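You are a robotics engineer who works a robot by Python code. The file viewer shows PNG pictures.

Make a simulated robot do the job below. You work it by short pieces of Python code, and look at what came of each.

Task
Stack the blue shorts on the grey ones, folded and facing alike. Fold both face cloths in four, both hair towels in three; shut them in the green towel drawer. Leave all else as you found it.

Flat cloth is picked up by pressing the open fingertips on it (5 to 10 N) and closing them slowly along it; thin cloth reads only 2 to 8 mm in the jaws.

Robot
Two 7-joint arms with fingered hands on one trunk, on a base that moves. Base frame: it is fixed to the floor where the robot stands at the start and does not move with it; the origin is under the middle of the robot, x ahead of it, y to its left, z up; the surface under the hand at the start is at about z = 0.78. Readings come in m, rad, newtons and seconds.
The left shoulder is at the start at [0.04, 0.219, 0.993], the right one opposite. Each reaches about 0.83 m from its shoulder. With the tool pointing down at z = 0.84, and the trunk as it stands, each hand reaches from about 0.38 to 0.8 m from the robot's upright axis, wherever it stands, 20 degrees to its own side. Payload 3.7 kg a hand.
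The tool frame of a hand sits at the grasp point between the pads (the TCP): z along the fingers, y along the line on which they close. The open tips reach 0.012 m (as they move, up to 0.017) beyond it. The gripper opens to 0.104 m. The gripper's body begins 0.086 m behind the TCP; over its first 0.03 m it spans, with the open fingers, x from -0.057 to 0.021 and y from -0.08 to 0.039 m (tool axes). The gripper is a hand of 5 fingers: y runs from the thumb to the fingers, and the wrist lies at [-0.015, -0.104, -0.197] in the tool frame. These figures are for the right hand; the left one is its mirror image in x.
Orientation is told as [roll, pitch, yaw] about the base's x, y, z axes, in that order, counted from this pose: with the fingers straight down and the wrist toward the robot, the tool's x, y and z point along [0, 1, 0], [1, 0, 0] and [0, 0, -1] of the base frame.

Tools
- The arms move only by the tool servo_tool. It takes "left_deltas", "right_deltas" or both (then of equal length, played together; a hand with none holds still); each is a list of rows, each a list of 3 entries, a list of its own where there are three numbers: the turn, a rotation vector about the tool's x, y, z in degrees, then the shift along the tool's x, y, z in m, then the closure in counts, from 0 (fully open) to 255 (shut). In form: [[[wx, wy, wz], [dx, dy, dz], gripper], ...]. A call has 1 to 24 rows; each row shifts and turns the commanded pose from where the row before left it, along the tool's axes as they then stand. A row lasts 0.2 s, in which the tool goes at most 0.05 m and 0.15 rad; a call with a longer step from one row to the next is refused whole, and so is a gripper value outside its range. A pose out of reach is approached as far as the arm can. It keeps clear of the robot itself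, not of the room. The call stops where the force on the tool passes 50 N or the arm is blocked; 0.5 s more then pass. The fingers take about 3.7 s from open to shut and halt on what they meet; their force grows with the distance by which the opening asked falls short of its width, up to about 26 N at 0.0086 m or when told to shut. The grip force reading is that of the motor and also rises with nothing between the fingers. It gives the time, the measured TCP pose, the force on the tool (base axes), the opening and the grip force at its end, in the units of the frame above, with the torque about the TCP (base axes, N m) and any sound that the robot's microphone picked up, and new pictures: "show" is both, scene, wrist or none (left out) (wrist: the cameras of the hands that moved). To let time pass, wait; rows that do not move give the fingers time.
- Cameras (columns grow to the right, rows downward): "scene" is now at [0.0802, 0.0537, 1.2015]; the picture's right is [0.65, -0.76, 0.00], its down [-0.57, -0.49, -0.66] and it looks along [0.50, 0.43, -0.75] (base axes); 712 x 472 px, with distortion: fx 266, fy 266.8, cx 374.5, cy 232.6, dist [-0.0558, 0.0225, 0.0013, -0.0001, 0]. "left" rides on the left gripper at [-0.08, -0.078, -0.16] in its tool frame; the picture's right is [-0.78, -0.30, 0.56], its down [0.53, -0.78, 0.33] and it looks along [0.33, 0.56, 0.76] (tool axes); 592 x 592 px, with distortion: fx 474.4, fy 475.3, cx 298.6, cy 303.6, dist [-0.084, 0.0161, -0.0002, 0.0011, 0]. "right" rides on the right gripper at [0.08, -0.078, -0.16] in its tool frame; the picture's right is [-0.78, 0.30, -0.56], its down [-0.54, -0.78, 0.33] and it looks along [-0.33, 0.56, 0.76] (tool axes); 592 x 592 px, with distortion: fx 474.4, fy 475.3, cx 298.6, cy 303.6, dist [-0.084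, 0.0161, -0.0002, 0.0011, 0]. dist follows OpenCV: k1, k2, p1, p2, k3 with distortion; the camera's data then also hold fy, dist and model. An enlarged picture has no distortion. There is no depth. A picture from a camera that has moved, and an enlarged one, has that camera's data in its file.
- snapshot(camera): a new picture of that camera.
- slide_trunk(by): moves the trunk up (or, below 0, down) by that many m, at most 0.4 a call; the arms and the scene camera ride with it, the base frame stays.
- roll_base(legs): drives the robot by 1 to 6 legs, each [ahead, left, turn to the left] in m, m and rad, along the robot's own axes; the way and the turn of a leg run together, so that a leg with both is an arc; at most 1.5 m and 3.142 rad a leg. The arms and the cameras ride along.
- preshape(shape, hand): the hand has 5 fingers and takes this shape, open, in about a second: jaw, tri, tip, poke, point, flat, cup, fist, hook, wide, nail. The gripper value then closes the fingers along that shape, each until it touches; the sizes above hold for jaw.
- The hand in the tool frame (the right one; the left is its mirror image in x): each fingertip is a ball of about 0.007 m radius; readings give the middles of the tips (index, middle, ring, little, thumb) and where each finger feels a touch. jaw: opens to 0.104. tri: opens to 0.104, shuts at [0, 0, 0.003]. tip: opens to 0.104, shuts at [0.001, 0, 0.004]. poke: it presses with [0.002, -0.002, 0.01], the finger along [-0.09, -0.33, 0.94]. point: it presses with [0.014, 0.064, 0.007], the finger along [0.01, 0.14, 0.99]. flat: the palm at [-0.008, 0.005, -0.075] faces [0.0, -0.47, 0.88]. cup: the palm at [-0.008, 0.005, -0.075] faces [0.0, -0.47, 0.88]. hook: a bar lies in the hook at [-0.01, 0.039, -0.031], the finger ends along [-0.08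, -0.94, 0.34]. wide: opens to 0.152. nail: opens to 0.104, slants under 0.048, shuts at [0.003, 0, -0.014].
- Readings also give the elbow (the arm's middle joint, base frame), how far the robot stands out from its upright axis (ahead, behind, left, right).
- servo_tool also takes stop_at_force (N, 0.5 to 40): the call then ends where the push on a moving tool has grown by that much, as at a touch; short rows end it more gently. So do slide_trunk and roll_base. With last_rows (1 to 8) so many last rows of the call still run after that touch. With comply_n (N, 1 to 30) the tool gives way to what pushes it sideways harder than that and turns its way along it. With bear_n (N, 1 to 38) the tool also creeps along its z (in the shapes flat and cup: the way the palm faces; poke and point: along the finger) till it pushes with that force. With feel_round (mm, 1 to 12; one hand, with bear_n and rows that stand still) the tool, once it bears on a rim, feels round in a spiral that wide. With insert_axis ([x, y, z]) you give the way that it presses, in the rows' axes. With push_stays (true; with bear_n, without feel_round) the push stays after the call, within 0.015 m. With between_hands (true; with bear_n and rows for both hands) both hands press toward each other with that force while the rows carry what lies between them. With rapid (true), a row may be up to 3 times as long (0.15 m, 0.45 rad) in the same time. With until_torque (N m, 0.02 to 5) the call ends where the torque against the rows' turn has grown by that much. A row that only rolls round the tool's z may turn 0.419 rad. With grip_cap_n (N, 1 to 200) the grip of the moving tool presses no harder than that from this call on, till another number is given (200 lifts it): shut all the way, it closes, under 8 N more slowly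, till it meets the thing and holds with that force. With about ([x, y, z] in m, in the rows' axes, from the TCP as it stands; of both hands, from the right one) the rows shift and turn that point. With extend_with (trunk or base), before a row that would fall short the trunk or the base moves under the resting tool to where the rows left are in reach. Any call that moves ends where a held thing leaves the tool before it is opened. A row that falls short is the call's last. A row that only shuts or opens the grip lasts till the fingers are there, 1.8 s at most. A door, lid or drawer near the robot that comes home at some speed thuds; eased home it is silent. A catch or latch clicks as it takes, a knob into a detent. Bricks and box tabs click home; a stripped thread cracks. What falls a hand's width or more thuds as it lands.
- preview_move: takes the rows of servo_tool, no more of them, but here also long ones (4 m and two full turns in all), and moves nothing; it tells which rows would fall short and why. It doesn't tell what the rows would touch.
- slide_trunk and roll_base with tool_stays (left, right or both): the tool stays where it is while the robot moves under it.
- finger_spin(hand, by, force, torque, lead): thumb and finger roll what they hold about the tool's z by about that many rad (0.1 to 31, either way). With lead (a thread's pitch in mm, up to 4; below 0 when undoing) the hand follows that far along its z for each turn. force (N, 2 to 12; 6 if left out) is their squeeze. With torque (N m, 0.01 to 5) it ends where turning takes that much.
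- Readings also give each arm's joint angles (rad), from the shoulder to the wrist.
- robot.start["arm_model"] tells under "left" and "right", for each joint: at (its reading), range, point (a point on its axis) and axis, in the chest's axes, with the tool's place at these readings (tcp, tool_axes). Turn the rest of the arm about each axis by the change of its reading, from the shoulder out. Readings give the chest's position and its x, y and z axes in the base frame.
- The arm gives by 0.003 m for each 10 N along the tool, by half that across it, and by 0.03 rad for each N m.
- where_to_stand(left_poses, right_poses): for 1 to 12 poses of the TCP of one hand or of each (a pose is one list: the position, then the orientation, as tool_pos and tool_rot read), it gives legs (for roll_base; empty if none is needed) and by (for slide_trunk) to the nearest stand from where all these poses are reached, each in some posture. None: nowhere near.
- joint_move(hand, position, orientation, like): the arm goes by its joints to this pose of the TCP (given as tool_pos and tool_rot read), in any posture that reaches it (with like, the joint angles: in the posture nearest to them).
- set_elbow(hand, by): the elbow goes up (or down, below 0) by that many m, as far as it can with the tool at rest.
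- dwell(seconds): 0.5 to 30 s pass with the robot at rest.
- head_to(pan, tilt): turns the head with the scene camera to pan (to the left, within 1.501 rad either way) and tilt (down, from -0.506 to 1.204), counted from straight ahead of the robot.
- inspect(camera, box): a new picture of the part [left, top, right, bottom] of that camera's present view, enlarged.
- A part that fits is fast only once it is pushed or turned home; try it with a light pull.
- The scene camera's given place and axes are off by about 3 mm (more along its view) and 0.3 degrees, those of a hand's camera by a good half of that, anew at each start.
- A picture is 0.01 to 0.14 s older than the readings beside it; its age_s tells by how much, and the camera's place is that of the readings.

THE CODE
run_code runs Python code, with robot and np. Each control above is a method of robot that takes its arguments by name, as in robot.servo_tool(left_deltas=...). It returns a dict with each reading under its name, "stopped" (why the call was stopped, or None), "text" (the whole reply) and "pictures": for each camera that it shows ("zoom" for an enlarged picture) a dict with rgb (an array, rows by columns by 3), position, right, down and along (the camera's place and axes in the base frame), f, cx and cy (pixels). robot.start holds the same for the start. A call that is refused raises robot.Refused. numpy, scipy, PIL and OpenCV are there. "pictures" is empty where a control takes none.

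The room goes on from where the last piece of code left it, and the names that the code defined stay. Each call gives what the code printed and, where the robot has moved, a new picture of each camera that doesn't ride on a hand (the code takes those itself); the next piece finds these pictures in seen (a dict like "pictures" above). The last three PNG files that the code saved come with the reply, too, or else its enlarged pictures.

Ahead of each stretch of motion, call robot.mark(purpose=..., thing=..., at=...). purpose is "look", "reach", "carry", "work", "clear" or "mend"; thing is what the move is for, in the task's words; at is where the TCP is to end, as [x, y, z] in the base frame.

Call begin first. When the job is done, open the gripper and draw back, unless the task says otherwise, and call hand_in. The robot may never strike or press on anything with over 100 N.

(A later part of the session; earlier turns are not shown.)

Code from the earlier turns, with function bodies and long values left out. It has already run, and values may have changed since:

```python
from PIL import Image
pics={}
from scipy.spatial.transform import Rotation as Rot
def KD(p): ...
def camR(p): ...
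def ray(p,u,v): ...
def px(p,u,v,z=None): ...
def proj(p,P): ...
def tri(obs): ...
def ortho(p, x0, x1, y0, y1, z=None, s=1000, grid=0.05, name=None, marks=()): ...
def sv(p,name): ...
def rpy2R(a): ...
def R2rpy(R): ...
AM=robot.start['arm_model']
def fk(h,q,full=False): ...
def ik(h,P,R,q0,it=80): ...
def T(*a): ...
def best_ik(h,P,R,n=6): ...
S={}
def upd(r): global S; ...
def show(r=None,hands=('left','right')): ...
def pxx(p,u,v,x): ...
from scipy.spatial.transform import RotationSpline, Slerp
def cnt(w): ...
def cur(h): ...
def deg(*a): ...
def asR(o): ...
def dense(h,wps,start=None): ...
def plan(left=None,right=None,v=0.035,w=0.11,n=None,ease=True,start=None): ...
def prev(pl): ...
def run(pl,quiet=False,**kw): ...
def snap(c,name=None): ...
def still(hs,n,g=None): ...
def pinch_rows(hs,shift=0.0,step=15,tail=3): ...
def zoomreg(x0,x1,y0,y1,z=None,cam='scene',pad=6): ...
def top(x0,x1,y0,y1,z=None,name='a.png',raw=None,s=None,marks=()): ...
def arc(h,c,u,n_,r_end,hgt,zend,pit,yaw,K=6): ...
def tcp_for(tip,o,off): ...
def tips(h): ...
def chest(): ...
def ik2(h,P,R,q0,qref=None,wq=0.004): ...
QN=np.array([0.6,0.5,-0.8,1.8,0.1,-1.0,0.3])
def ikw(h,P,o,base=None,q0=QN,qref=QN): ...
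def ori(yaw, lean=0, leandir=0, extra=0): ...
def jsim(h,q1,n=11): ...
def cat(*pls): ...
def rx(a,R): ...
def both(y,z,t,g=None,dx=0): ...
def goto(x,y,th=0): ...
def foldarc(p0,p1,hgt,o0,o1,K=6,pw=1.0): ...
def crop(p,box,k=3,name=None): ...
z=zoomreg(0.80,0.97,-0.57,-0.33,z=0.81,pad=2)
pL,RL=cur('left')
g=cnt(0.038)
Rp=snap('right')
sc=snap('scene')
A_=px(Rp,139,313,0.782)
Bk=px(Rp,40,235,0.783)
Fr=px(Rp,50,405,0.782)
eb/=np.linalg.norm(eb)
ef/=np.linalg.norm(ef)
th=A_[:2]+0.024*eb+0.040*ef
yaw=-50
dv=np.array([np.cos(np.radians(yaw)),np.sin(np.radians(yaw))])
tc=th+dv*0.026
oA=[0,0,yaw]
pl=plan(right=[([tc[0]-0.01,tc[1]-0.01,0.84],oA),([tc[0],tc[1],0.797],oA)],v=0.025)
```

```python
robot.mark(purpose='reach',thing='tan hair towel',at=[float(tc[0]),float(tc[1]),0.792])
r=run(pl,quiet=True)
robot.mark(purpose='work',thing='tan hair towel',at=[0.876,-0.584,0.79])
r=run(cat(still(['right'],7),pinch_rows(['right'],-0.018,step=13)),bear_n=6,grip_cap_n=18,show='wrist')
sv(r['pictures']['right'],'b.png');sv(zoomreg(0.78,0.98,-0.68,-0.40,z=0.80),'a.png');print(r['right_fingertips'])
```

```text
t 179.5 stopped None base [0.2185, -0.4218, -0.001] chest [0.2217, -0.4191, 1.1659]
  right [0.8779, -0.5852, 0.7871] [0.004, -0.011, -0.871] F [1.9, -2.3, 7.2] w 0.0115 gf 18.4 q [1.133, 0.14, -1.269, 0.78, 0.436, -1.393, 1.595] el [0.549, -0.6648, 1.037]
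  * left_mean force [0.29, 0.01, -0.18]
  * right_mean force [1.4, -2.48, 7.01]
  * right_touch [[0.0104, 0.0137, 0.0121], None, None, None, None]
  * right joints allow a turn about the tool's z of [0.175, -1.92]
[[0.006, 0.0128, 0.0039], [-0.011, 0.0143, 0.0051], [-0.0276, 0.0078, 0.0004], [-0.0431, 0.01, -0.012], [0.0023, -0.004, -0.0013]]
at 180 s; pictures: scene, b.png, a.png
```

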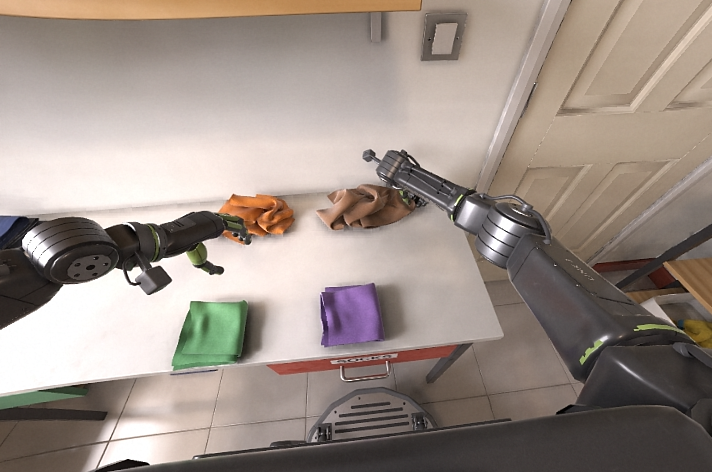

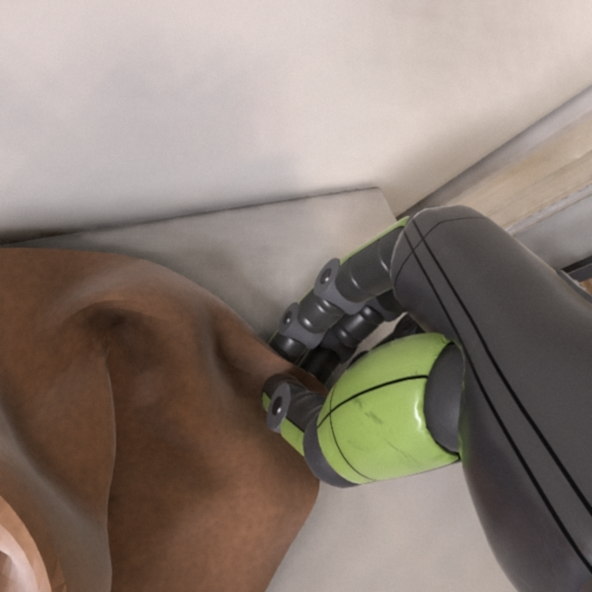

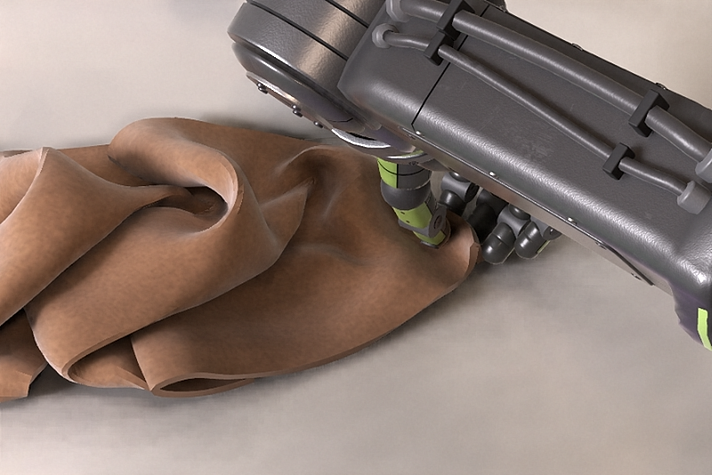

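```python
pR,RR=cur('right')
pl=plan(right=[(pR+[-0.02,-0.02,0.08],[0,-5,-42]),([0.80,-0.66,1.0],[0,-22,-25]),([0.76,-0.68,1.15],[0,-42,-5])],v=0.035)
if prev(pl):
    robot.mark(purpose='carry',thing='tan hair towel',at=[0.76,-0.68,1.15])
    r=run(pl,show='both');sv(r['pictures']['right'],'b.png');sc=r['pictures']['scene']
    z=robot.inspect(camera='scene',box=[330,40,600,280])['pictures']['zoom'];sv(z,'a.png');sv(snap('left'),'c.png')
```

```text
13 rows: every row is in reach
right fingertips at the last pose, as now bent (base frame): [[0.775, -0.677, 1.152], [0.774, -0.694, 1.153], [0.765, -0.709, 1.152], [0.757, -0.724, 1.162], [0.76, -0.679, 1.145]]
t 182.5 stopped None base [0.2185, -0.4218, -0.001] chest [0.2214, -0.4201, 1.1653]
  right [0.7616, -0.6814, 1.1468] [0.009, -0.723, -0.091] F [0.0, 0.0, -0.6] w 0.0092 gf 17.5 q [1.388, 1.15, -1.124, 2.251, 0.426, -1.262, 1.227] el [0.4052, -0.9221, 1.1481]
  * right joints allow a turn about the tool's z of [0.873, -4.189]
at 183 s; pictures: scene, b.png, a.png, c.png
```

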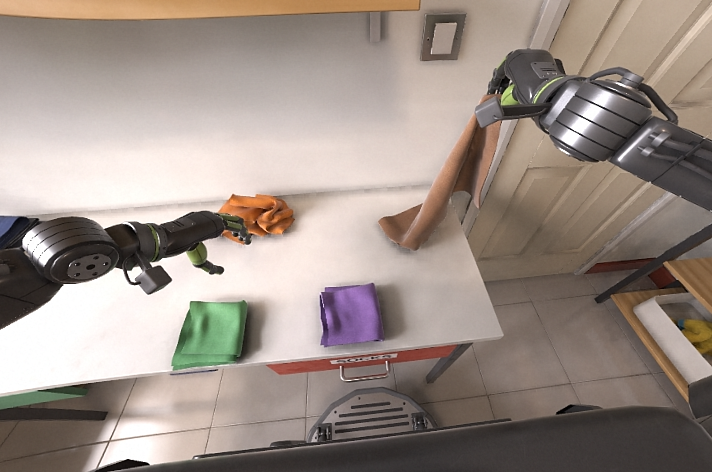

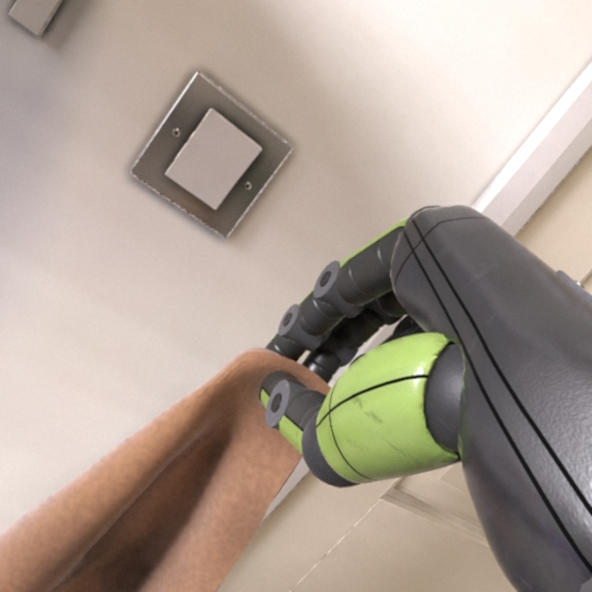

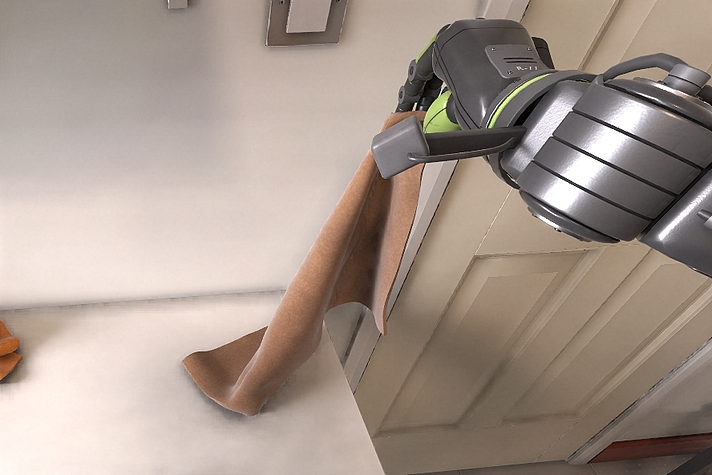

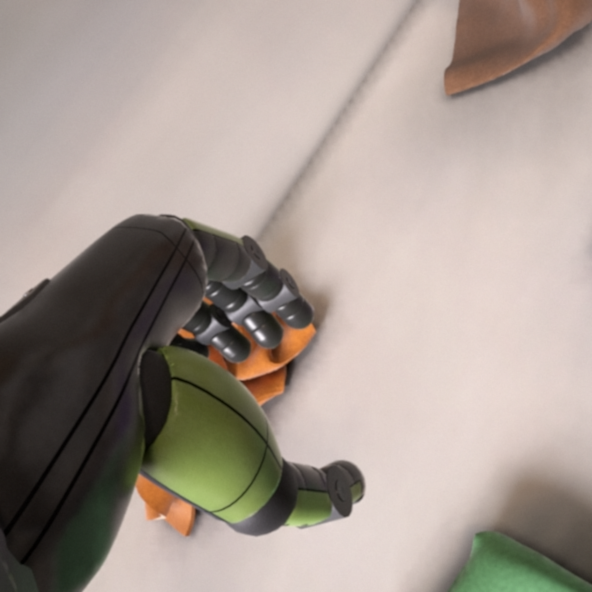

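```python
zt=z;pR,RR=cur('right')
for x in(0.70,0.73,0.76,0.79):
    P=pxx(zt,385,335,x);print(x,P,np.linalg.norm(P-pR))
for uv in((183,362),(190,352),(255,415),(268,325)):
    P=px(zt,*uv,0.785);print(uv,P,np.linalg.norm(P-pR))
Lp=snap('left');print(tri([(Lp,447,95),(zt,183,362)]))
z2=robot.inspect(camera='scene',box=[365,150,505,260])['pictures']['zoom'];sv(z2,'a.png')
```

```text
0.7 [ 0.7   -0.71   0.942] 0.21543372817103365
0.73 [ 0.73  -0.732  0.909] 0.24533475787001247
0.76 [ 0.76  -0.754  0.875] 0.28105107291584613
0.79 [ 0.79  -0.776  0.842] 0.32064525216772344
(183, 362) [ 0.816 -0.489  0.785] 0.4136317534203355
(190, 352) [ 0.835 -0.501  0.785] 0.4107676178318949
(255, 415) [ 0.709 -0.578  0.785] 0.3798601916104942
(268, 325) [ 0.881 -0.633  0.785] 0.3839694886561827
(array([ 0.832, -0.49 ,  0.769]), [0.0017865275852000262, 0.0017865275851998857])
at 185 s; pictures: a.png
```

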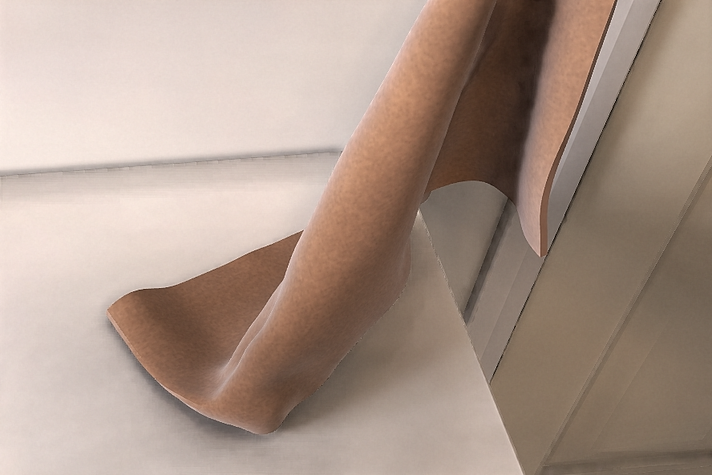

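```python
pl=plan(right=[([0.73,-0.68,1.28],[0,-55,0]),([0.69,-0.68,1.38],[0,-62,5])],v=0.035)
if prev(pl):
    robot.mark(purpose='carry',thing='tan hair towel',at=[0.69,-0.68,1.38])
    r=run(pl,show='both');sc=r['pictures']['scene']
    z=robot.inspect(camera='scene',box=[380,0,660,260])['pictures']['zoom'];sv(z,'a.png');sv(snap('left'),'c.png')
```

```text
9 rows: every row is in reach
right fingertips at the last pose, as now bent (base frame): [[0.699, -0.673, 1.39], [0.701, -0.69, 1.39], [0.695, -0.706, 1.385], [0.687, -0.722, 1.393], [0.688, -0.677, 1.379]]
t 187.7 stopped None base [0.2185, -0.4218, -0.001] chest [0.2211, -0.4203, 1.1656]
  right [0.6904, -0.68, 1.38] [-0.005, -1.08, 0.091] F [0.3, -0.6, -0.8] w 0.0083 gf 17.6 q [1.737, 1.199, -0.838, 2.218, 0.784, -1.166, 0.958] el [0.385, -0.9299, 1.201]
  * right joints allow a turn about the tool's z of [1.92, -3.84]
at 188 s; pictures: scene, a.png, c.png
```

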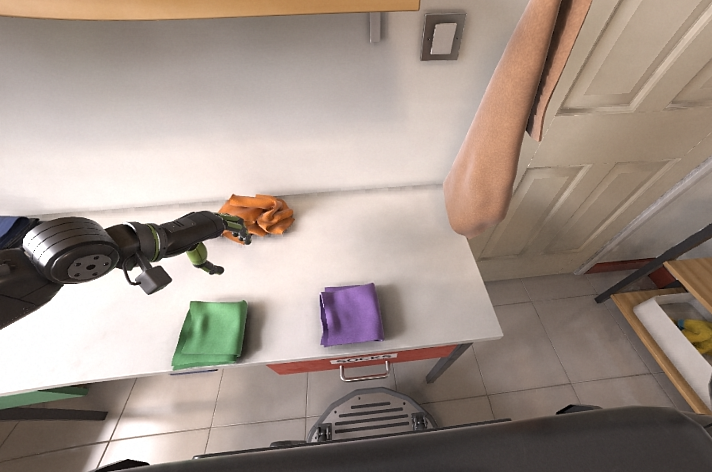

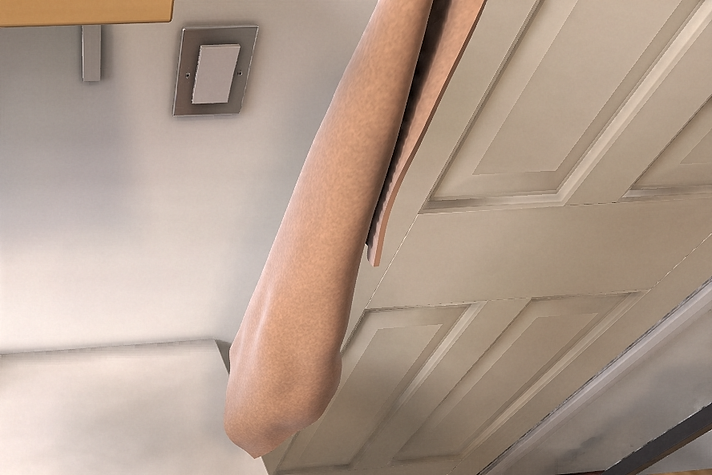

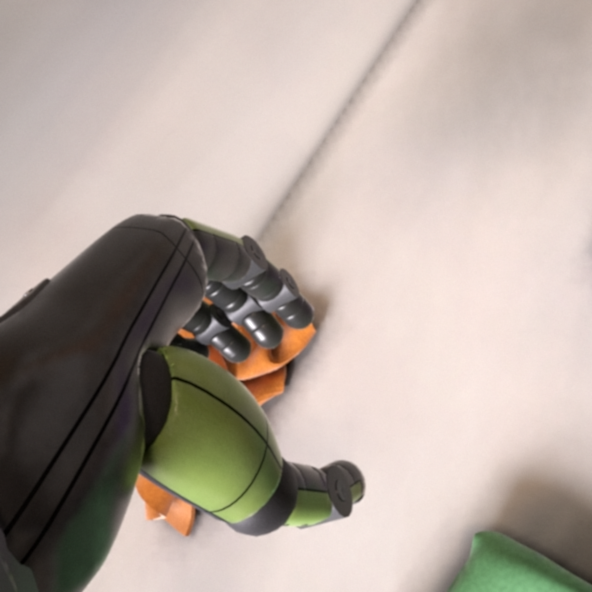

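```python
for x in(0.65,0.69,0.72): print(pxx(z,256,458,x),pxx(z,377,265,x))
if pxx(z,256,458,0.72)[2]>0.82:
    robot.mark(purpose='carry',thing='tan hair towel',at=[0.47,-0.08,1.38])
    b=S['robot x, y, heading']
    r=upd(robot.roll_base(legs=[[-0.22,0,0],[0,0.60,0]]));show(r)
    r=upd(robot.head_to(pan=-0.1,tilt=0.6))
```

```text
[ 0.65  -0.685  0.85 ] [ 0.65  -0.709  1.14 ]
[ 0.69  -0.716  0.788] [ 0.69  -0.743  1.112]
[ 0.72  -0.739  0.741] [ 0.72  -0.769  1.092]
at 188 s; pictures: none, as the robot has not moved
```

```python
robot.mark(purpose='carry',thing='tan hair towel',at=[0.42,-0.68,1.38])
r=upd(robot.roll_base(legs=[[-0.27,0,0]]));show(r)
z=robot.inspect(camera='scene',box=[380,0,660,300])['pictures']['zoom'];sv(z,'a.png')
```

```text
t 190.5 stopped None base [-0.0536, -0.423, 0.003] chest [-0.0506, -0.4202, 1.1658]
  left [0.3709, -0.1671, 0.93] [-0.004, -0.178, -0.611] F [0.2, 0.1, -0.1] w 0.0587 gf 0.1 q [0.51, 1.388, -0.651, 2.211, 1.222, -0.747, 0.197] el [0.0381, 0.1079, 1.1132]
  right [0.4175, -0.6809, 1.3804] [-0.005, -1.082, 0.089] F [0.3, -0.9, -0.8] w 0.0083 gf 17.9 q [1.737, 1.201, -0.836, 2.22, 0.784, -1.166, 0.958] el [0.1132, -0.93, 1.2009]
at 191 s; pictures: scene, a.png
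```

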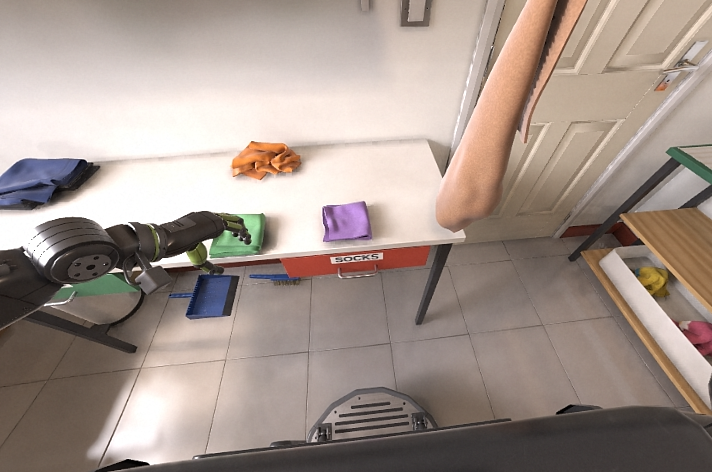

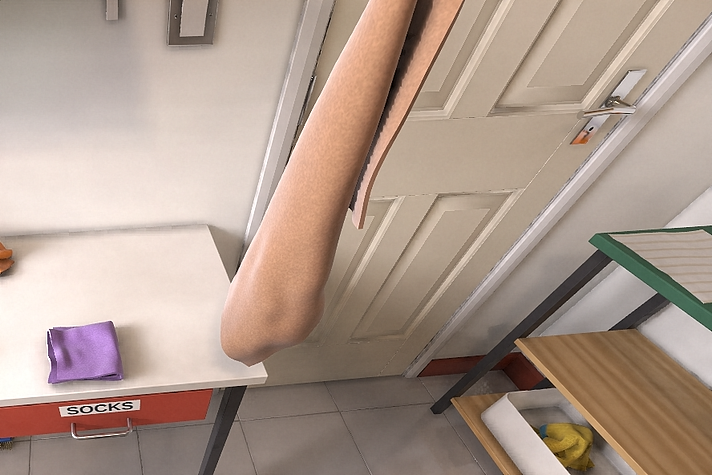

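```python
def shake(head,down=0,hand='left'):
    # horizontal hand, index side up, fingers pointing to heading `head`, tipped down by `down`
    a,d=np.radians([head,down]);zz=np.array([np.cos(a)*np.cos(d),np.sin(a)*np.cos(d),-np.sin(d)])
    up=np.array([0,0,1.])-zz[2]*zz;up/=np.linalg.norm(up);xx=-up if hand=='left' else up
    return np.array([xx,np.cross(zz,xx),zz]).T
robot.mark(purpose='carry',thing='tan hair towel',at=[0.42,0.08,1.36])
r=goto(-0.05,0.18)
r=upd(robot.head_to(pan=-0.05,tilt=0.6))
for yw in(5,-20,-40): print(yw,ikw('right',[0.42,0.08,1.36],[0,-62,yw],q0=S['right_joint angles']))
for hd in(-20,-45,-70): print(hd,ikw('left',[0.33,0.22,1.08],shake(hd),q0=S['left_joint angles']))
sv(robot.inspect(camera='scene',box=[380,60,680,360])['pictures']['zoom'],'a.png')
```

```text
t 194.7 stopped None base [-0.041, 0.1895, -0.01] chest [-0.0408, 0.1886, 1.1656]
  left [0.3819, 0.4396, 0.9298] [-0.003, -0.178, -0.614] F [0.3, -0.1, -0.2] w 0.0587 gf 0.0 q [0.511, 1.388, -0.651, 2.211, 1.222, -0.747, 0.197] el [0.0501, 0.7162, 1.113]
  right [0.4266, -0.0739, 1.3797] [-0.005, -1.08, 0.086] F [-0.2, -0.8, -1.1] w 0.0083 gf 17.7 q [1.737, 1.201, -0.838, 2.22, 0.784, -1.166, 0.958] el [0.119, -0.3221, 1.2009]
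5 (array([ 1.375,  0.195, -0.446,  2.282,  0.101, -1.835,  0.526]), np.float64(0.00013400588225290477), array([ 0.307, -0.088,  1.123]))
-20 (array([ 2.39 ,  0.436, -1.636,  2.116,  0.664, -1.957,  1.632]), np.float64(0.0006559985643749201), array([ 0.199, -0.151,  1.381]))
-40 (array([ 2.711,  0.099, -2.037,  1.864,  1.088, -1.957,  1.909]), np.float64(0.0004253146147797183), array([ 0.138, -0.048,  1.45 ]))
-20 (array([ 0.126, -0.014, -1.144,  2.39 , -1.403, -1.575,  2.266]), np.float64(0.00028841352678003214), array([0.048, 0.383, 0.853]))
-45 (array([-0.084,  0.138, -0.855,  2.463,  2.122,  0.975, -0.846]), np.float64(0.03834919141597764), array([-0.014,  0.435,  0.85 ]))
-70 (array([-0.141,  0.076, -0.178,  2.463,  0.654, -0.753,  1.154]), np.float64(0.03734380661621208), array([-0.025,  0.426,  0.85 ]))
at 196 s; pictures: scene, a.png
```

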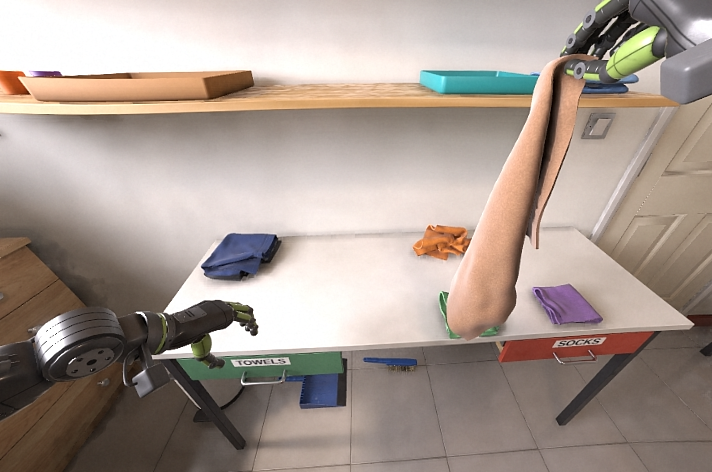

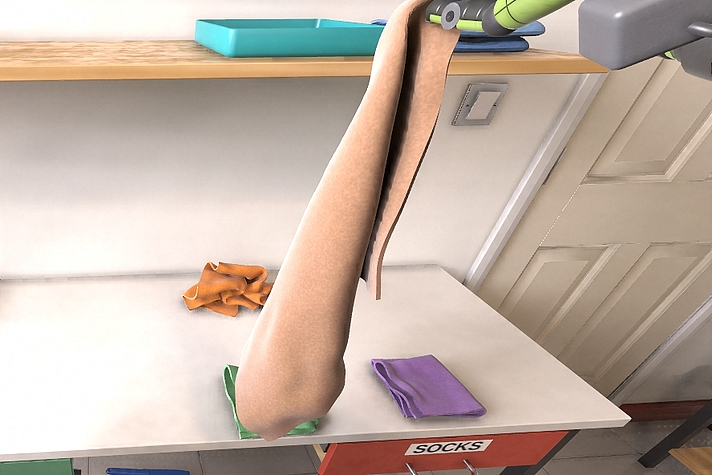

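```python
def ikbest(h,P,o,base=None,n=5):
    rg=np.array(AM[h]['range']);best=None
    for i,q0 in enumerate([S[h+'_joint angles'],QN,[1.2,0.2,-1.3,1.6,0,-1.0,1.5],[1.2,0.2,-1.3,1.6,1.2,-0.8,-0.8],[1.2,0.2,-1.3,1.6,-1.2,-1,2]][:n]):
        q,e,el=ikw(h,P,o,base,q0=np.array(q0,float),qref=np.array(q0,float))
        m=np.min(np.minimum(q-rg[:,0],rg[:,1]-q));sc_=e*100-min(m,0.3)+0.02*i
        if best is None or sc_<best[0]:best=(sc_,q,round(float(e),4),el,round(float(m),2))
    return best[1:]
for psi,yr in((-20,-0.02),(-35,-0.05),(-50,-0.10),(-20,0.08),(0,0.15)):
    A_=np.array([0.45,yr,1.34]);C_=A_+Rot.from_euler('z',psi-5,degrees=True).apply([0,-0.06,-0.27])
    print(psi,yr,'R',ikbest('right',A_,[0,-62,psi],n=2));print('    L',C_,ikbest('left',C_,shake(psi-35,10)))
```

```text
-20 -0.02 R (array([ 1.836,  0.731, -1.156,  2.231,  0.254, -1.895,  1.17 ]), 0.0001, array([ 0.233, -0.233,  1.238]), 0.11)
    L [ 0.425 -0.074  1.07 ] (array([ 0.765, -0.313, -1.204,  1.633, -0.573, -1.366,  2.465]), 0.0001, array([0.209, 0.289, 0.958]), 0.09)
-35 -0.05 R (array([ 1.306,  0.233, -0.552,  2.136, -0.578, -1.938,  0.364]), 0.0001, array([ 0.301, -0.098,  1.101]), 0.07)
    L [ 0.411 -0.096  1.07 ] (array([ 0.721, -0.258, -1.12 ,  1.685, -0.385, -1.103,  2.287]), 0.0001, array([0.205, 0.306, 0.945]), 0.14)
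-50 -0.1 R (array([ 1.313,  0.278, -0.578,  2.023, -0.769, -1.952,  0.351]), 0.0001, array([ 0.298, -0.111,  1.103]), 0.05)
    L [ 0.401 -0.134  1.07 ] (array([ 0.91 , -0.194, -1.202,  1.587, -0.093, -0.861,  2.319]), 0.0001, array([0.247, 0.324, 0.983]), 0.21)
-20 0.08 R (array([ 1.328, -0.019, -0.655,  2.082, -0.567, -1.922,  0.421]), 0.0001, array([ 0.308, -0.017,  1.105]), 0.09)
    L [0.425 0.026 1.07 ] (array([ 0.65 , -0.066, -1.095,  1.988, -0.514, -1.372,  2.31 ]), 0.0001, array([0.198, 0.366, 0.921]), 0.34)
0 0.15 R (array([ 1.862,  0.4  , -1.2  ,  2.118,  0.276, -1.775,  1.276]), 0.0001, array([ 0.281, -0.142,  1.258]), 0.23)
    L [0.445 0.09  1.07 ] (array([ 0.686, -0.076, -1.133,  1.965, -0.722, -1.672,  2.409]), 0.0001, array([0.206, 0.362, 0.928]), 0.33)
at 196 s; pictures: none, as the robot has not moved
```

```python
zA=robot.inspect(camera='scene',box=[430,150,600,350])['pictures']['zoom'];A0,RA0=cur('right')
g=cnt(0.045)
pl=plan(right=[([0.44,0.0,1.37],[0,-62,-5]),([0.455,0.06,1.36],[0,-62,-18])],
        left=[([0.36,0.32,1.0],Slerp([0,1],Rot.from_matrix([cur('left')[1],shake(-38,12)]))(0.55).as_matrix(),g),([0.335,0.10,1.09],shake(-38,12),g)],v=0.04,w=0.135)
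if prev(pl):
    robot.mark(purpose='reach',thing='tan hair towel',at=[0.335,0.10,1.09])
    r=run(pl,show='both');sv(r['pictures']['left'],'b.png')
    zB=robot.inspect(camera='scene',box=[330,130,560,380])['pictures']['zoom'];sv(zB,'a.png');sv(zA,'c.png')
```

```text
16 rows: left hand would fall short: row 8, 9, 10, 11, 12, 13, 14, 15, 16 (row 8: joint 4 at its end (1 is at the shoulder); short by 0.022 m and 0.122 rad; another posture of the arm reaches the last pose; with extend_with the robot looks for a place from which the rows are in reach)
left fingertips at the last pose, as now bent (base frame): [[0.362, 0.127, 1.095], [0.359, 0.129, 1.078], [0.353, 0.133, 1.062], [0.343, 0.145, 1.051], [0.314, 0.069, 1.089]]
right fingertips at the last pose, as now bent (base frame): [[0.467, 0.062, 1.37], [0.461, 0.047, 1.37], [0.449, 0.034, 1.365], [0.435, 0.023, 1.373], [0.454, 0.064, 1.359]]
at 199 s; pictures: scene, 331_zoom.png
```

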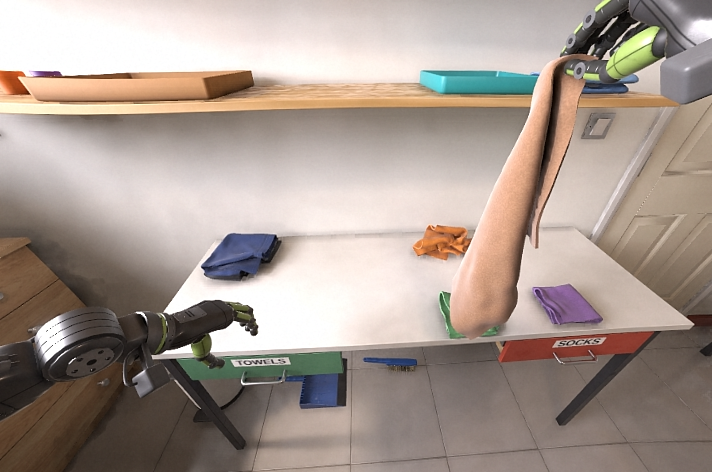

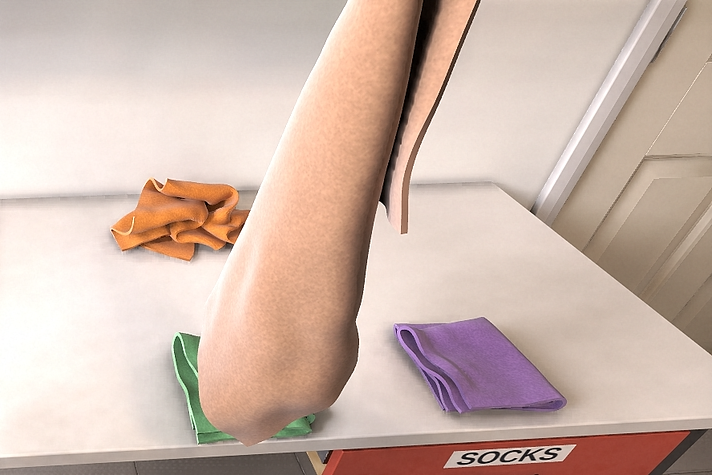

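```python
pl=plan(right=[([0.48,-0.01,1.375],[0,-62,-5]),([0.53,0.07,1.365],[0,-62,-18])],v=0.035)
if prev(pl):
    robot.mark(purpose='carry',thing='tan hair towel',at=[0.53,0.07,1.365])
    r=run(pl,show='none');robot.dwell(seconds=1.0)
    zB=robot.inspect(camera='scene',box=[330,130,560,380])['pictures']['zoom'];sv(zB,'a.png');sv(snap('left'),'b.png')
```

```text
7 rows: every row is in reach
right fingertips at the last pose, as now bent (base frame): [[0.542, 0.072, 1.375], [0.535, 0.057, 1.375], [0.524, 0.044, 1.371], [0.51, 0.033, 1.378], [0.529, 0.074, 1.364]]
t 200.4 stopped None base [-0.0411, 0.1896, -0.01] chest [-0.0397, 0.1897, 1.1664]
  right [0.5296, 0.0714, 1.3656] [-0.005, -1.079, -0.312] F [-0.4, -1.1, -0.7] w 0.008 gf 18.3 q [1.845, 0.415, -1.21, 1.831, 0.138, -1.766, 1.152] el [0.281, -0.1441, 1.2539]
  * right joints allow a turn about the tool's z of [0.349, -4.014]
at 202 s; pictures: scene, a.png, b.png
```

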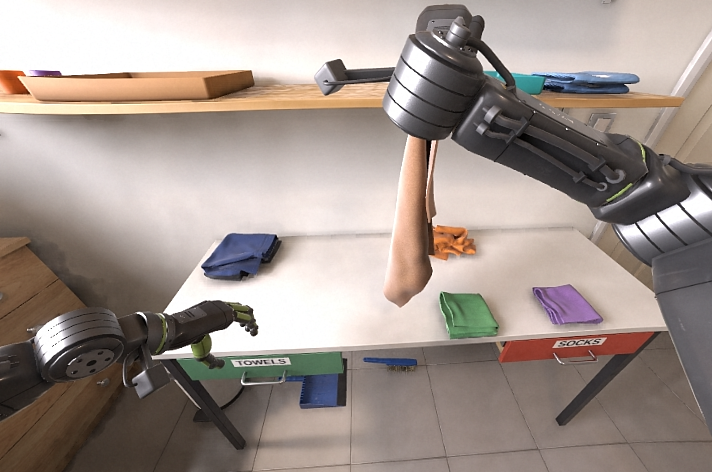

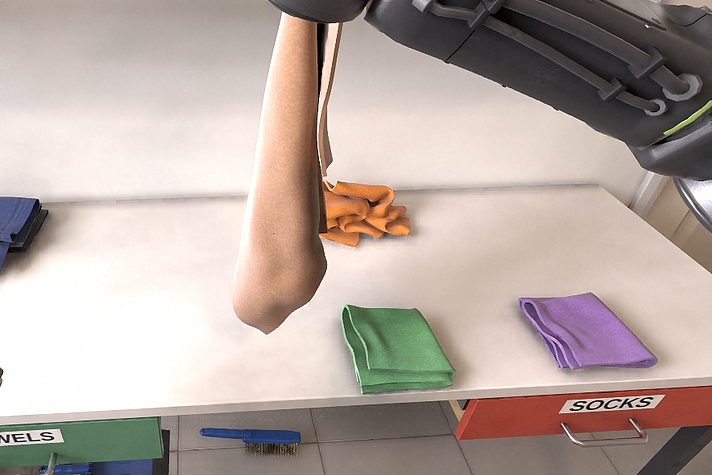

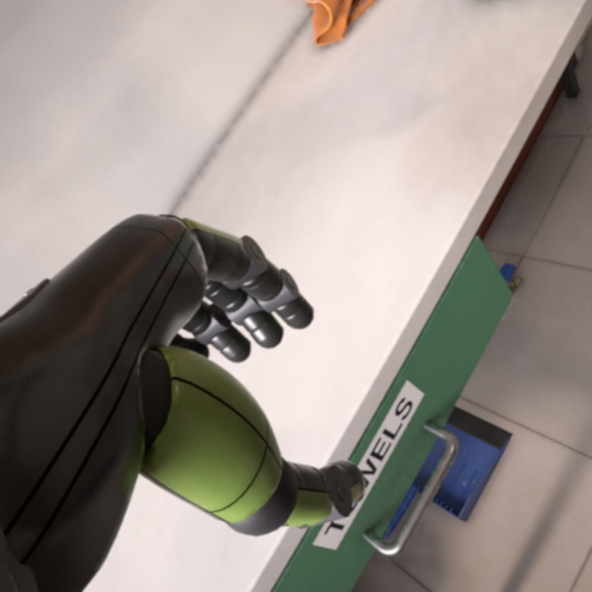

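```python
g=cnt(0.04);oH=shake(-28,12)
for mid in([0.42,0.33,1.0],[0.46,0.30,1.0]):
    pl=plan(left=[(mid,Slerp([0,1],Rot.from_matrix([cur('left')[1],oH]))(0.5).as_matrix(),g),([0.40,0.15,1.07],oH,g),([0.41,0.055,1.10],oH,g)],v=0.04,w=0.135)
    if prev(pl):
        robot.mark(purpose='reach',thing='tan hair towel',at=[0.41,0.055,1.10])
        r=run(pl,show='both');sv(r['pictures']['left'],'b.png')
        zB=robot.inspect(camera='scene',box=[350,130,520,300])['pictures']['zoom'];sv(zB,'a.png');break
```

```text
19 rows: every row is in reach
left fingertips at the last pose, as now bent (base frame): [[0.432, 0.085, 1.105], [0.429, 0.086, 1.088], [0.422, 0.09, 1.073], [0.411, 0.1, 1.061], [0.395, 0.02, 1.099]]
t 209.5 stopped None base [-0.0411, 0.1896, -0.01] chest [-0.0391, 0.1869, 1.1661]
  left [0.4107, 0.0547, 1.0999] [-1.365, 0.0, 1.079] F [0.3, 0.0, -0.2] w 0.0405 gf 0.2 q [0.803, -0.284, -1.23, 1.854, -0.789, -1.957, 2.398] el [0.219, 0.2979, 0.9639]
  * left joints allow a turn about the tool's z of [4.363, 0.0]
at 210 s; pictures: scene, b.png, a.png
```

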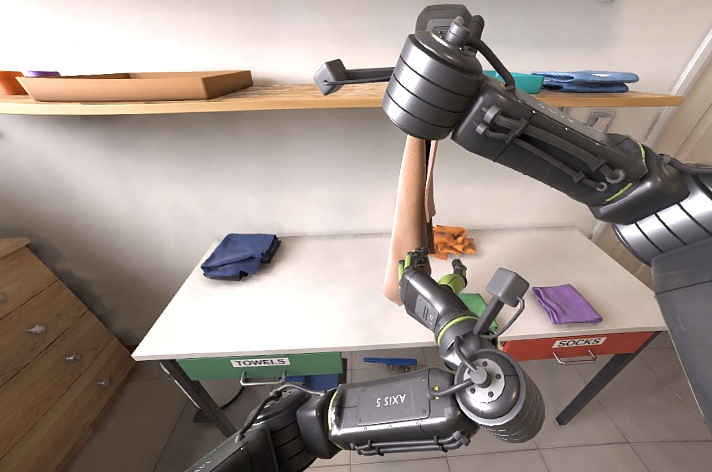

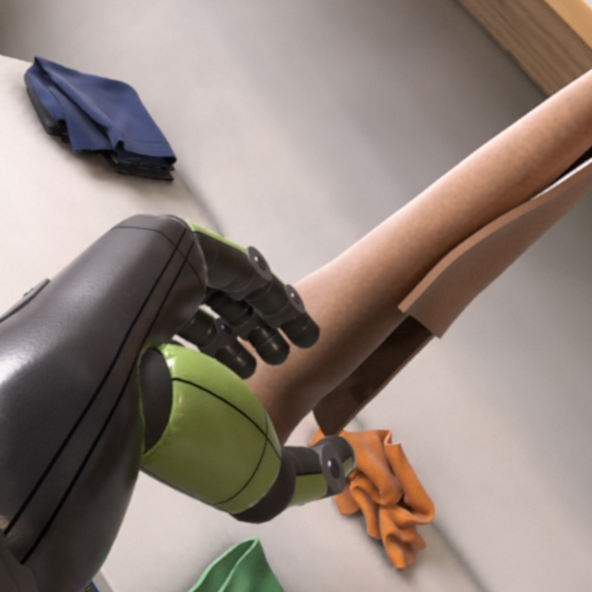

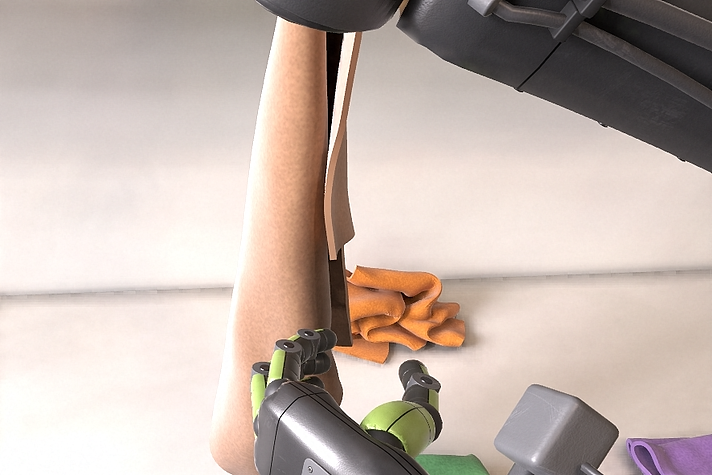

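```python
Lp=snap('left');zB=robot.inspect(camera='scene',box=[350,130,520,300])['pictures']['zoom']
lz=robot.inspect(camera='left',box=[290,150,592,452])['pictures']['zoom'];sv(lz,'b.png');sv(zB,'a.png')
print('C',tri([(Lp,400,307),(zB,332,258)]));print('flap far',tri([(Lp,441,338),(zB,354,232)]));print('dark low',tri([(Lp,333,437),(zB,351,345)]))
print(Lp['position'],zB['position'],tips('left'))
print('check index tip',tri([(Lp,305,330),(zB,328,342)]),'thumb',tri([(Lp,340,450),(zB,410,370)]))
```

```text
C (array([0.486, 0.059, 1.127]), [0.0030938244087825285, 0.0030938244087825627])
flap far (array([0.537, 0.03 , 1.117]), [0.003443870231786172, 0.003443870231786259])
dark low (array([0.53 , 0.019, 1.013]), [0.0027167984804420194, 0.002716798480442066])
[0.249 0.052 1.21 ] [0.07  0.181 1.396] [[0.428 0.076 1.105]
 [0.426 0.078 1.088]
 [0.419 0.082 1.074]
 [0.408 0.091 1.061]
 [0.4   0.028 1.099]]
check index tip (array([0.414, 0.074, 1.113]), [0.0008330940477916253, 0.0008330940477915239]) thumb (array([0.389, 0.031, 1.111]), [0.0008347071284492752, 0.0008347071284495026])
at 211 s; pictures: b.png, a.png
```

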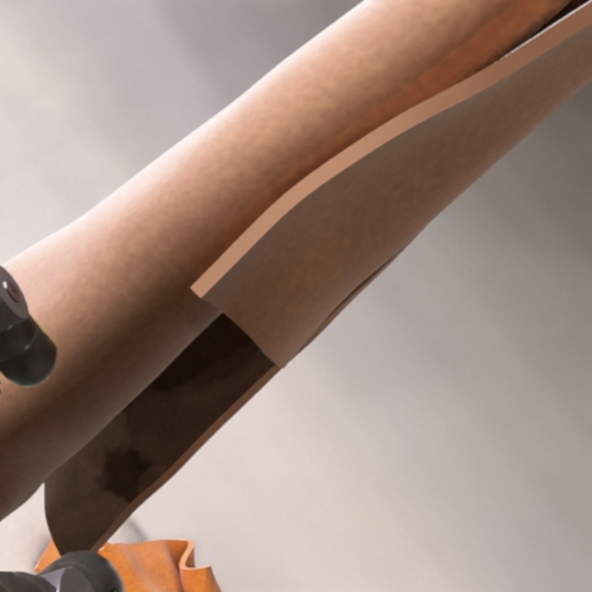

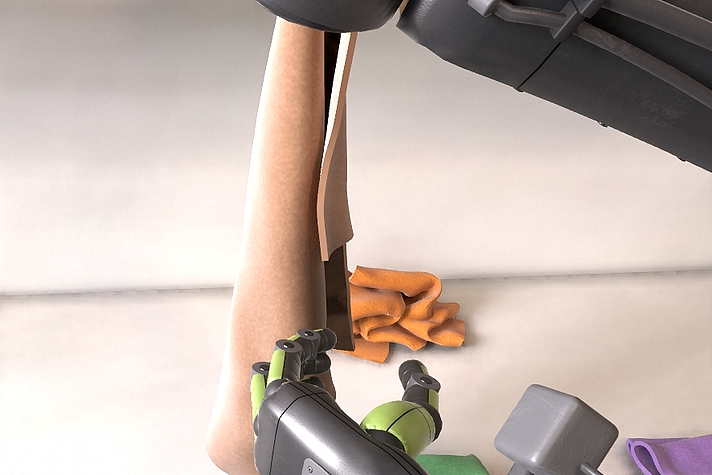

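```python
oH=shake(-32,10);zz=oH[:,2];g=cnt(0.03)
Cc=np.array([0.486,0.061,1.127]);gp=Cc+0.022*zz+[0,0,0.024]-0.003*oH[:,1]
pl=plan(left=[(gp-0.04*zz,oH,g)],v=0.025)
prev(plan(left=[(gp-0.04*zz,oH,g),(gp,oH,g)],v=0.025))
robot.mark(purpose='reach',thing='tan hair towel',at=[float(x) for x in gp])
r=run(pl,show='wrist')
lz=robot.inspect(camera='left',box=[240,200,500,460])['pictures']['zoom'];sv(lz,'b.png')
zB=robot.inspect(camera='scene',box=[380,170,490,280])['pictures']['zoom'];sv(zB,'a.png')
```

```text
7 rows: every row is in reach
left fingertips at the last pose, as now bent (base frame): [[0.521, 0.067, 1.152], [0.519, 0.07, 1.136], [0.513, 0.073, 1.12], [0.502, 0.083, 1.108], [0.49, 0.022, 1.147]]
t 212.1 stopped None base [-0.0411, 0.1896, -0.01] chest [-0.0389, 0.1868, 1.1652]
  left [0.4689, 0.0677, 1.1539] [-1.389, 0.0, 1.016] F [0.2, -0.2, -0.1] w 0.0305 gf 0.1 q [1.107, -0.155, -1.173, 1.826, -0.422, -1.913, 2.517] el [0.2801, 0.338, 1.034]
  * left joints allow a turn about the tool's z of [5.411, -0.524]
at 212 s; pictures: scene, b.png, a.png
```

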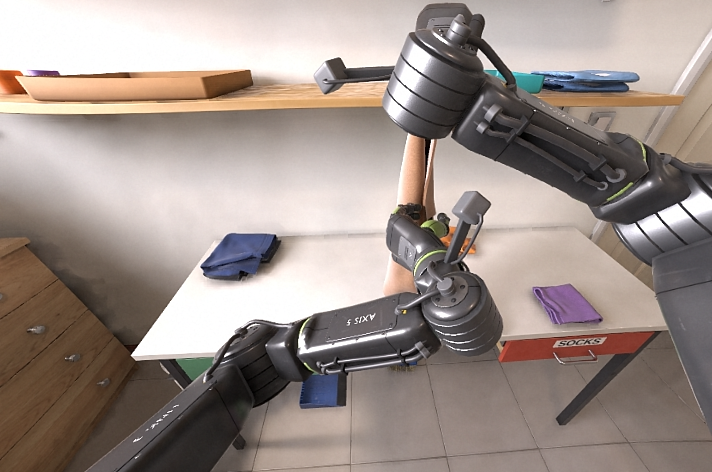

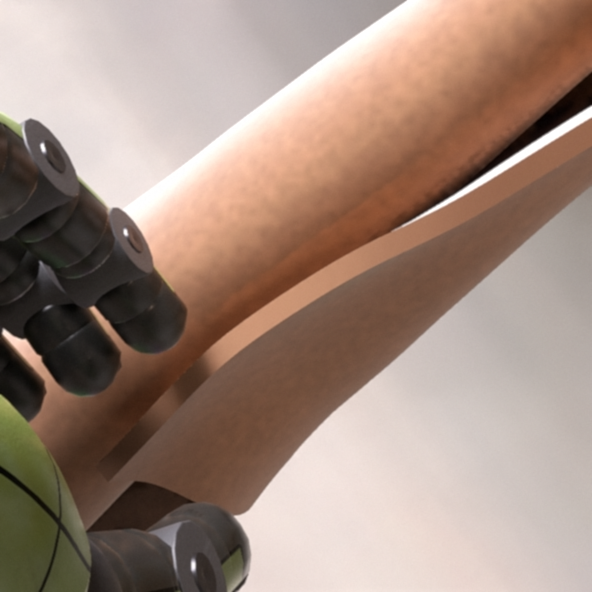

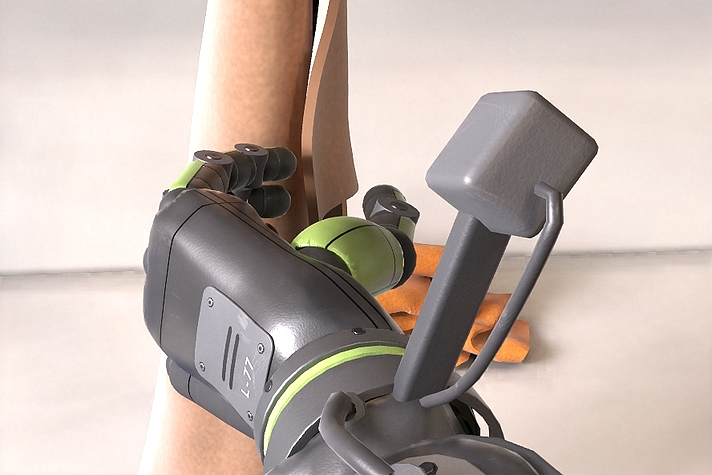

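```python
P_,e=tri([(Lp,400,307),(lz,103,472)]);pL,RL=cur('left');print(P_,e,RL.T@(P_-pL))
print(RL.T@(Cc-pL),proj(lz,Cc),tri([(lz,205,360),(zB,305,150)]))
```

```text
[0.493 0.063 1.121] [0.002242662906446243, 0.0022426629064462465] [0.028 0.009 0.028]
[0.023 0.003 0.023] [[121.886 488.342]] (array([0.474, 0.072, 1.17 ]), [0.002319715622580186, 0.0023197156225803275])
at 212 s; pictures: none, as the robot has not moved
```

```python
robot.mark(purpose='reach',thing='tan hair towel',at=[float(x) for x in pL+RL@np.array([0.004,0,0.04])])
r=run(cat(plan(left=[(pL+RL@np.array([0.004,0.0,0.04]),None,cnt(0.028))],n=5),{'left_deltas':[[[0,0,0],[0,0.003,0],255],[[0,0,0],[0,0,0],255]]+[[[0,0,0],[0,0,0],255]]*4}),grip_cap_n=18,show='wrist')
lz=robot.inspect(camera='left',box=[200,200,500,500])['pictures']['zoom'];sv(lz,'b.png')
zB=robot.inspect(camera='scene',box=[370,160,490,280])['pictures']['zoom'];sv(zB,'a.png');print(r['left_fingertips'])
```

```text
t 215.1 stopped None base [-0.0411, 0.1896, -0.01] chest [-0.0386, 0.1869, 1.1651]
  left [0.5033, 0.0498, 1.1429] [-1.393, 0.002, 1.018] F [0.4, -0.1, -0.1] w 0.0 gf 16.1 q [1.246, -0.136, -1.283, 1.665, -0.253, -1.84, 2.714] el [0.297, 0.343, 1.072]
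  * left_mean force [0.42, -0.21, -0.09]
  * right_mean force [-0.15, -0.48, -0.72]
  * left joints allow a turn about the tool's z of [4.363, -0.873]
[[-0.007, 0.0056, 0.006], [0.0116, 0.002, 0.0048], [0.0269, -0.0001, 0.0], [0.043, 0.0018, -0.0122], [0.0001, -0.0119, 0.0039]]
at 215 s; pictures: scene, b.png, a.png
```

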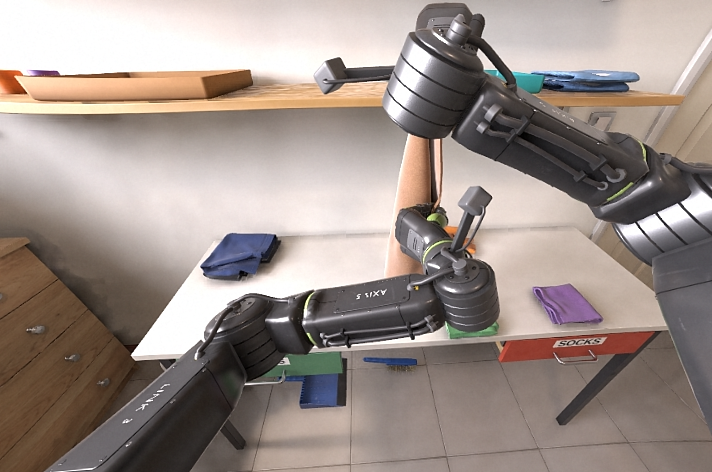

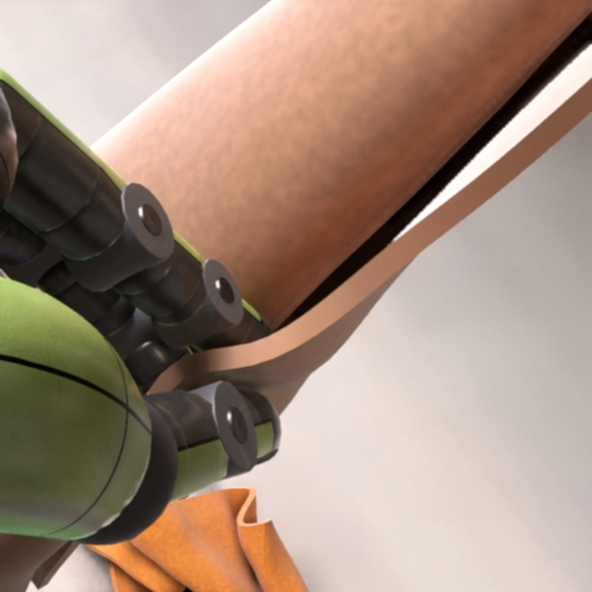

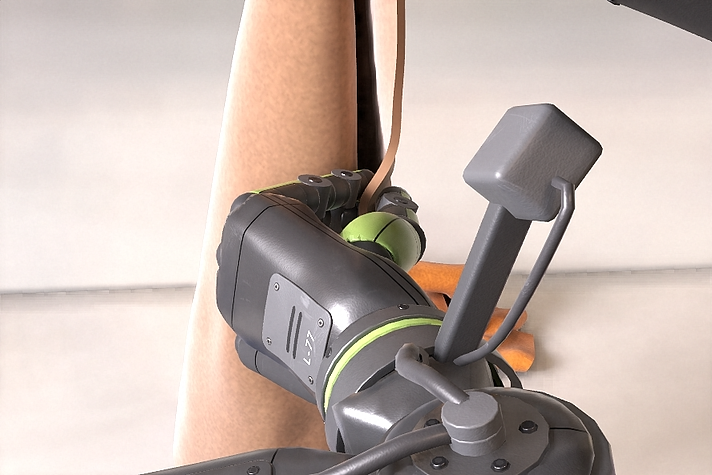

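```python
pL,RL=cur('left');pR,RR=cur('right');D0=np.linalg.norm(pL-pR);print(D0)
oEL=asR([0,-55,-8]);oER=asR([0,-55,-10]);sl=Slerp([0,1],Rot.from_matrix([RL,oEL]));sr=Slerp([0,1],Rot.from_matrix([RR,oER]))
pRe=np.array([0.46,0.078,1.27]);wl=[];wr=[]
d0=(pL-pR)/D0;a0=np.arctan2(d0[1],-d0[2])
for f in(0.25,0.5,0.75,1.0):
    a=a0+(np.pi/2-a0)*f;dx=d0[0]*(1-f)-0.15*np.sin(np.pi*f)
    d=np.array([dx,np.sin(a)*np.sqrt(1-dx*dx),-np.cos(a)*np.sqrt(1-dx*dx)])*(D0-0.004-0.008*np.sin(np.pi*f))
    p_=pR+(pRe-pR)*f+[0.03*np.sin(np.pi*f),0,0]
    wr.append((p_,sr(f).as_matrix()));wl.append((p_+d,sl(f).as_matrix()))
pl=plan(left=wl,right=wr,v=0.03,w=0.12)
if prev(pl):
    robot.mark(purpose='work',thing='tan hair towel',at=[float(x) for x in wl[-1][0]])
    r=run(pl,show='wrist');sv(r['pictures']['left'],'b.png');sv(r['pictures']['right'],'c.png')
    sv(robot.inspect(camera='scene',box=[230,60,520,360])['pictures']['zoom'],'a.png')
```

```text
0.22440432259651327
15 rows: every row is in reach
left fingertips at the last pose, as now bent (base frame): [[0.466, 0.292, 1.271], [0.466, 0.308, 1.269], [0.464, 0.325, 1.271], [0.458, 0.342, 1.279], [0.458, 0.299, 1.26]]
right fingertips at the last pose, as now bent (base frame): [[0.473, 0.083, 1.279], [0.469, 0.068, 1.279], [0.459, 0.053, 1.275], [0.447, 0.04, 1.284], [0.458, 0.083, 1.269]]
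t 220.5 stopped None base [-0.0411, 0.1896, -0.01] chest [-0.0395, 0.1887, 1.1667]
  left [0.4607, 0.2985, 1.2705] [-0.001, -0.958, -0.14] F [0.5, -1.0, -0.5] w 0.0 gf 18.5 q [1.895, 0.848, -1.374, 2.316, 0.456, -1.391, 1.408] el [0.213, 0.631, 1.2421]
  right [0.4601, 0.08, 1.27] [-0.002, -0.965, -0.176] F [-0.3, 0.2, -0.6] w 0.008 gf 18.1 q [1.691, 0.511, -1.176, 2.231, 0.215, -1.936, 1.25] el [0.2779, -0.1719, 1.2091]
  * left joints allow a turn about the tool's z of [4.189, -1.571]
  * right joints allow a turn about the tool's z of [0.175, -4.538]
at 221 s; pictures: scene, b.png, c.png, a.png
```

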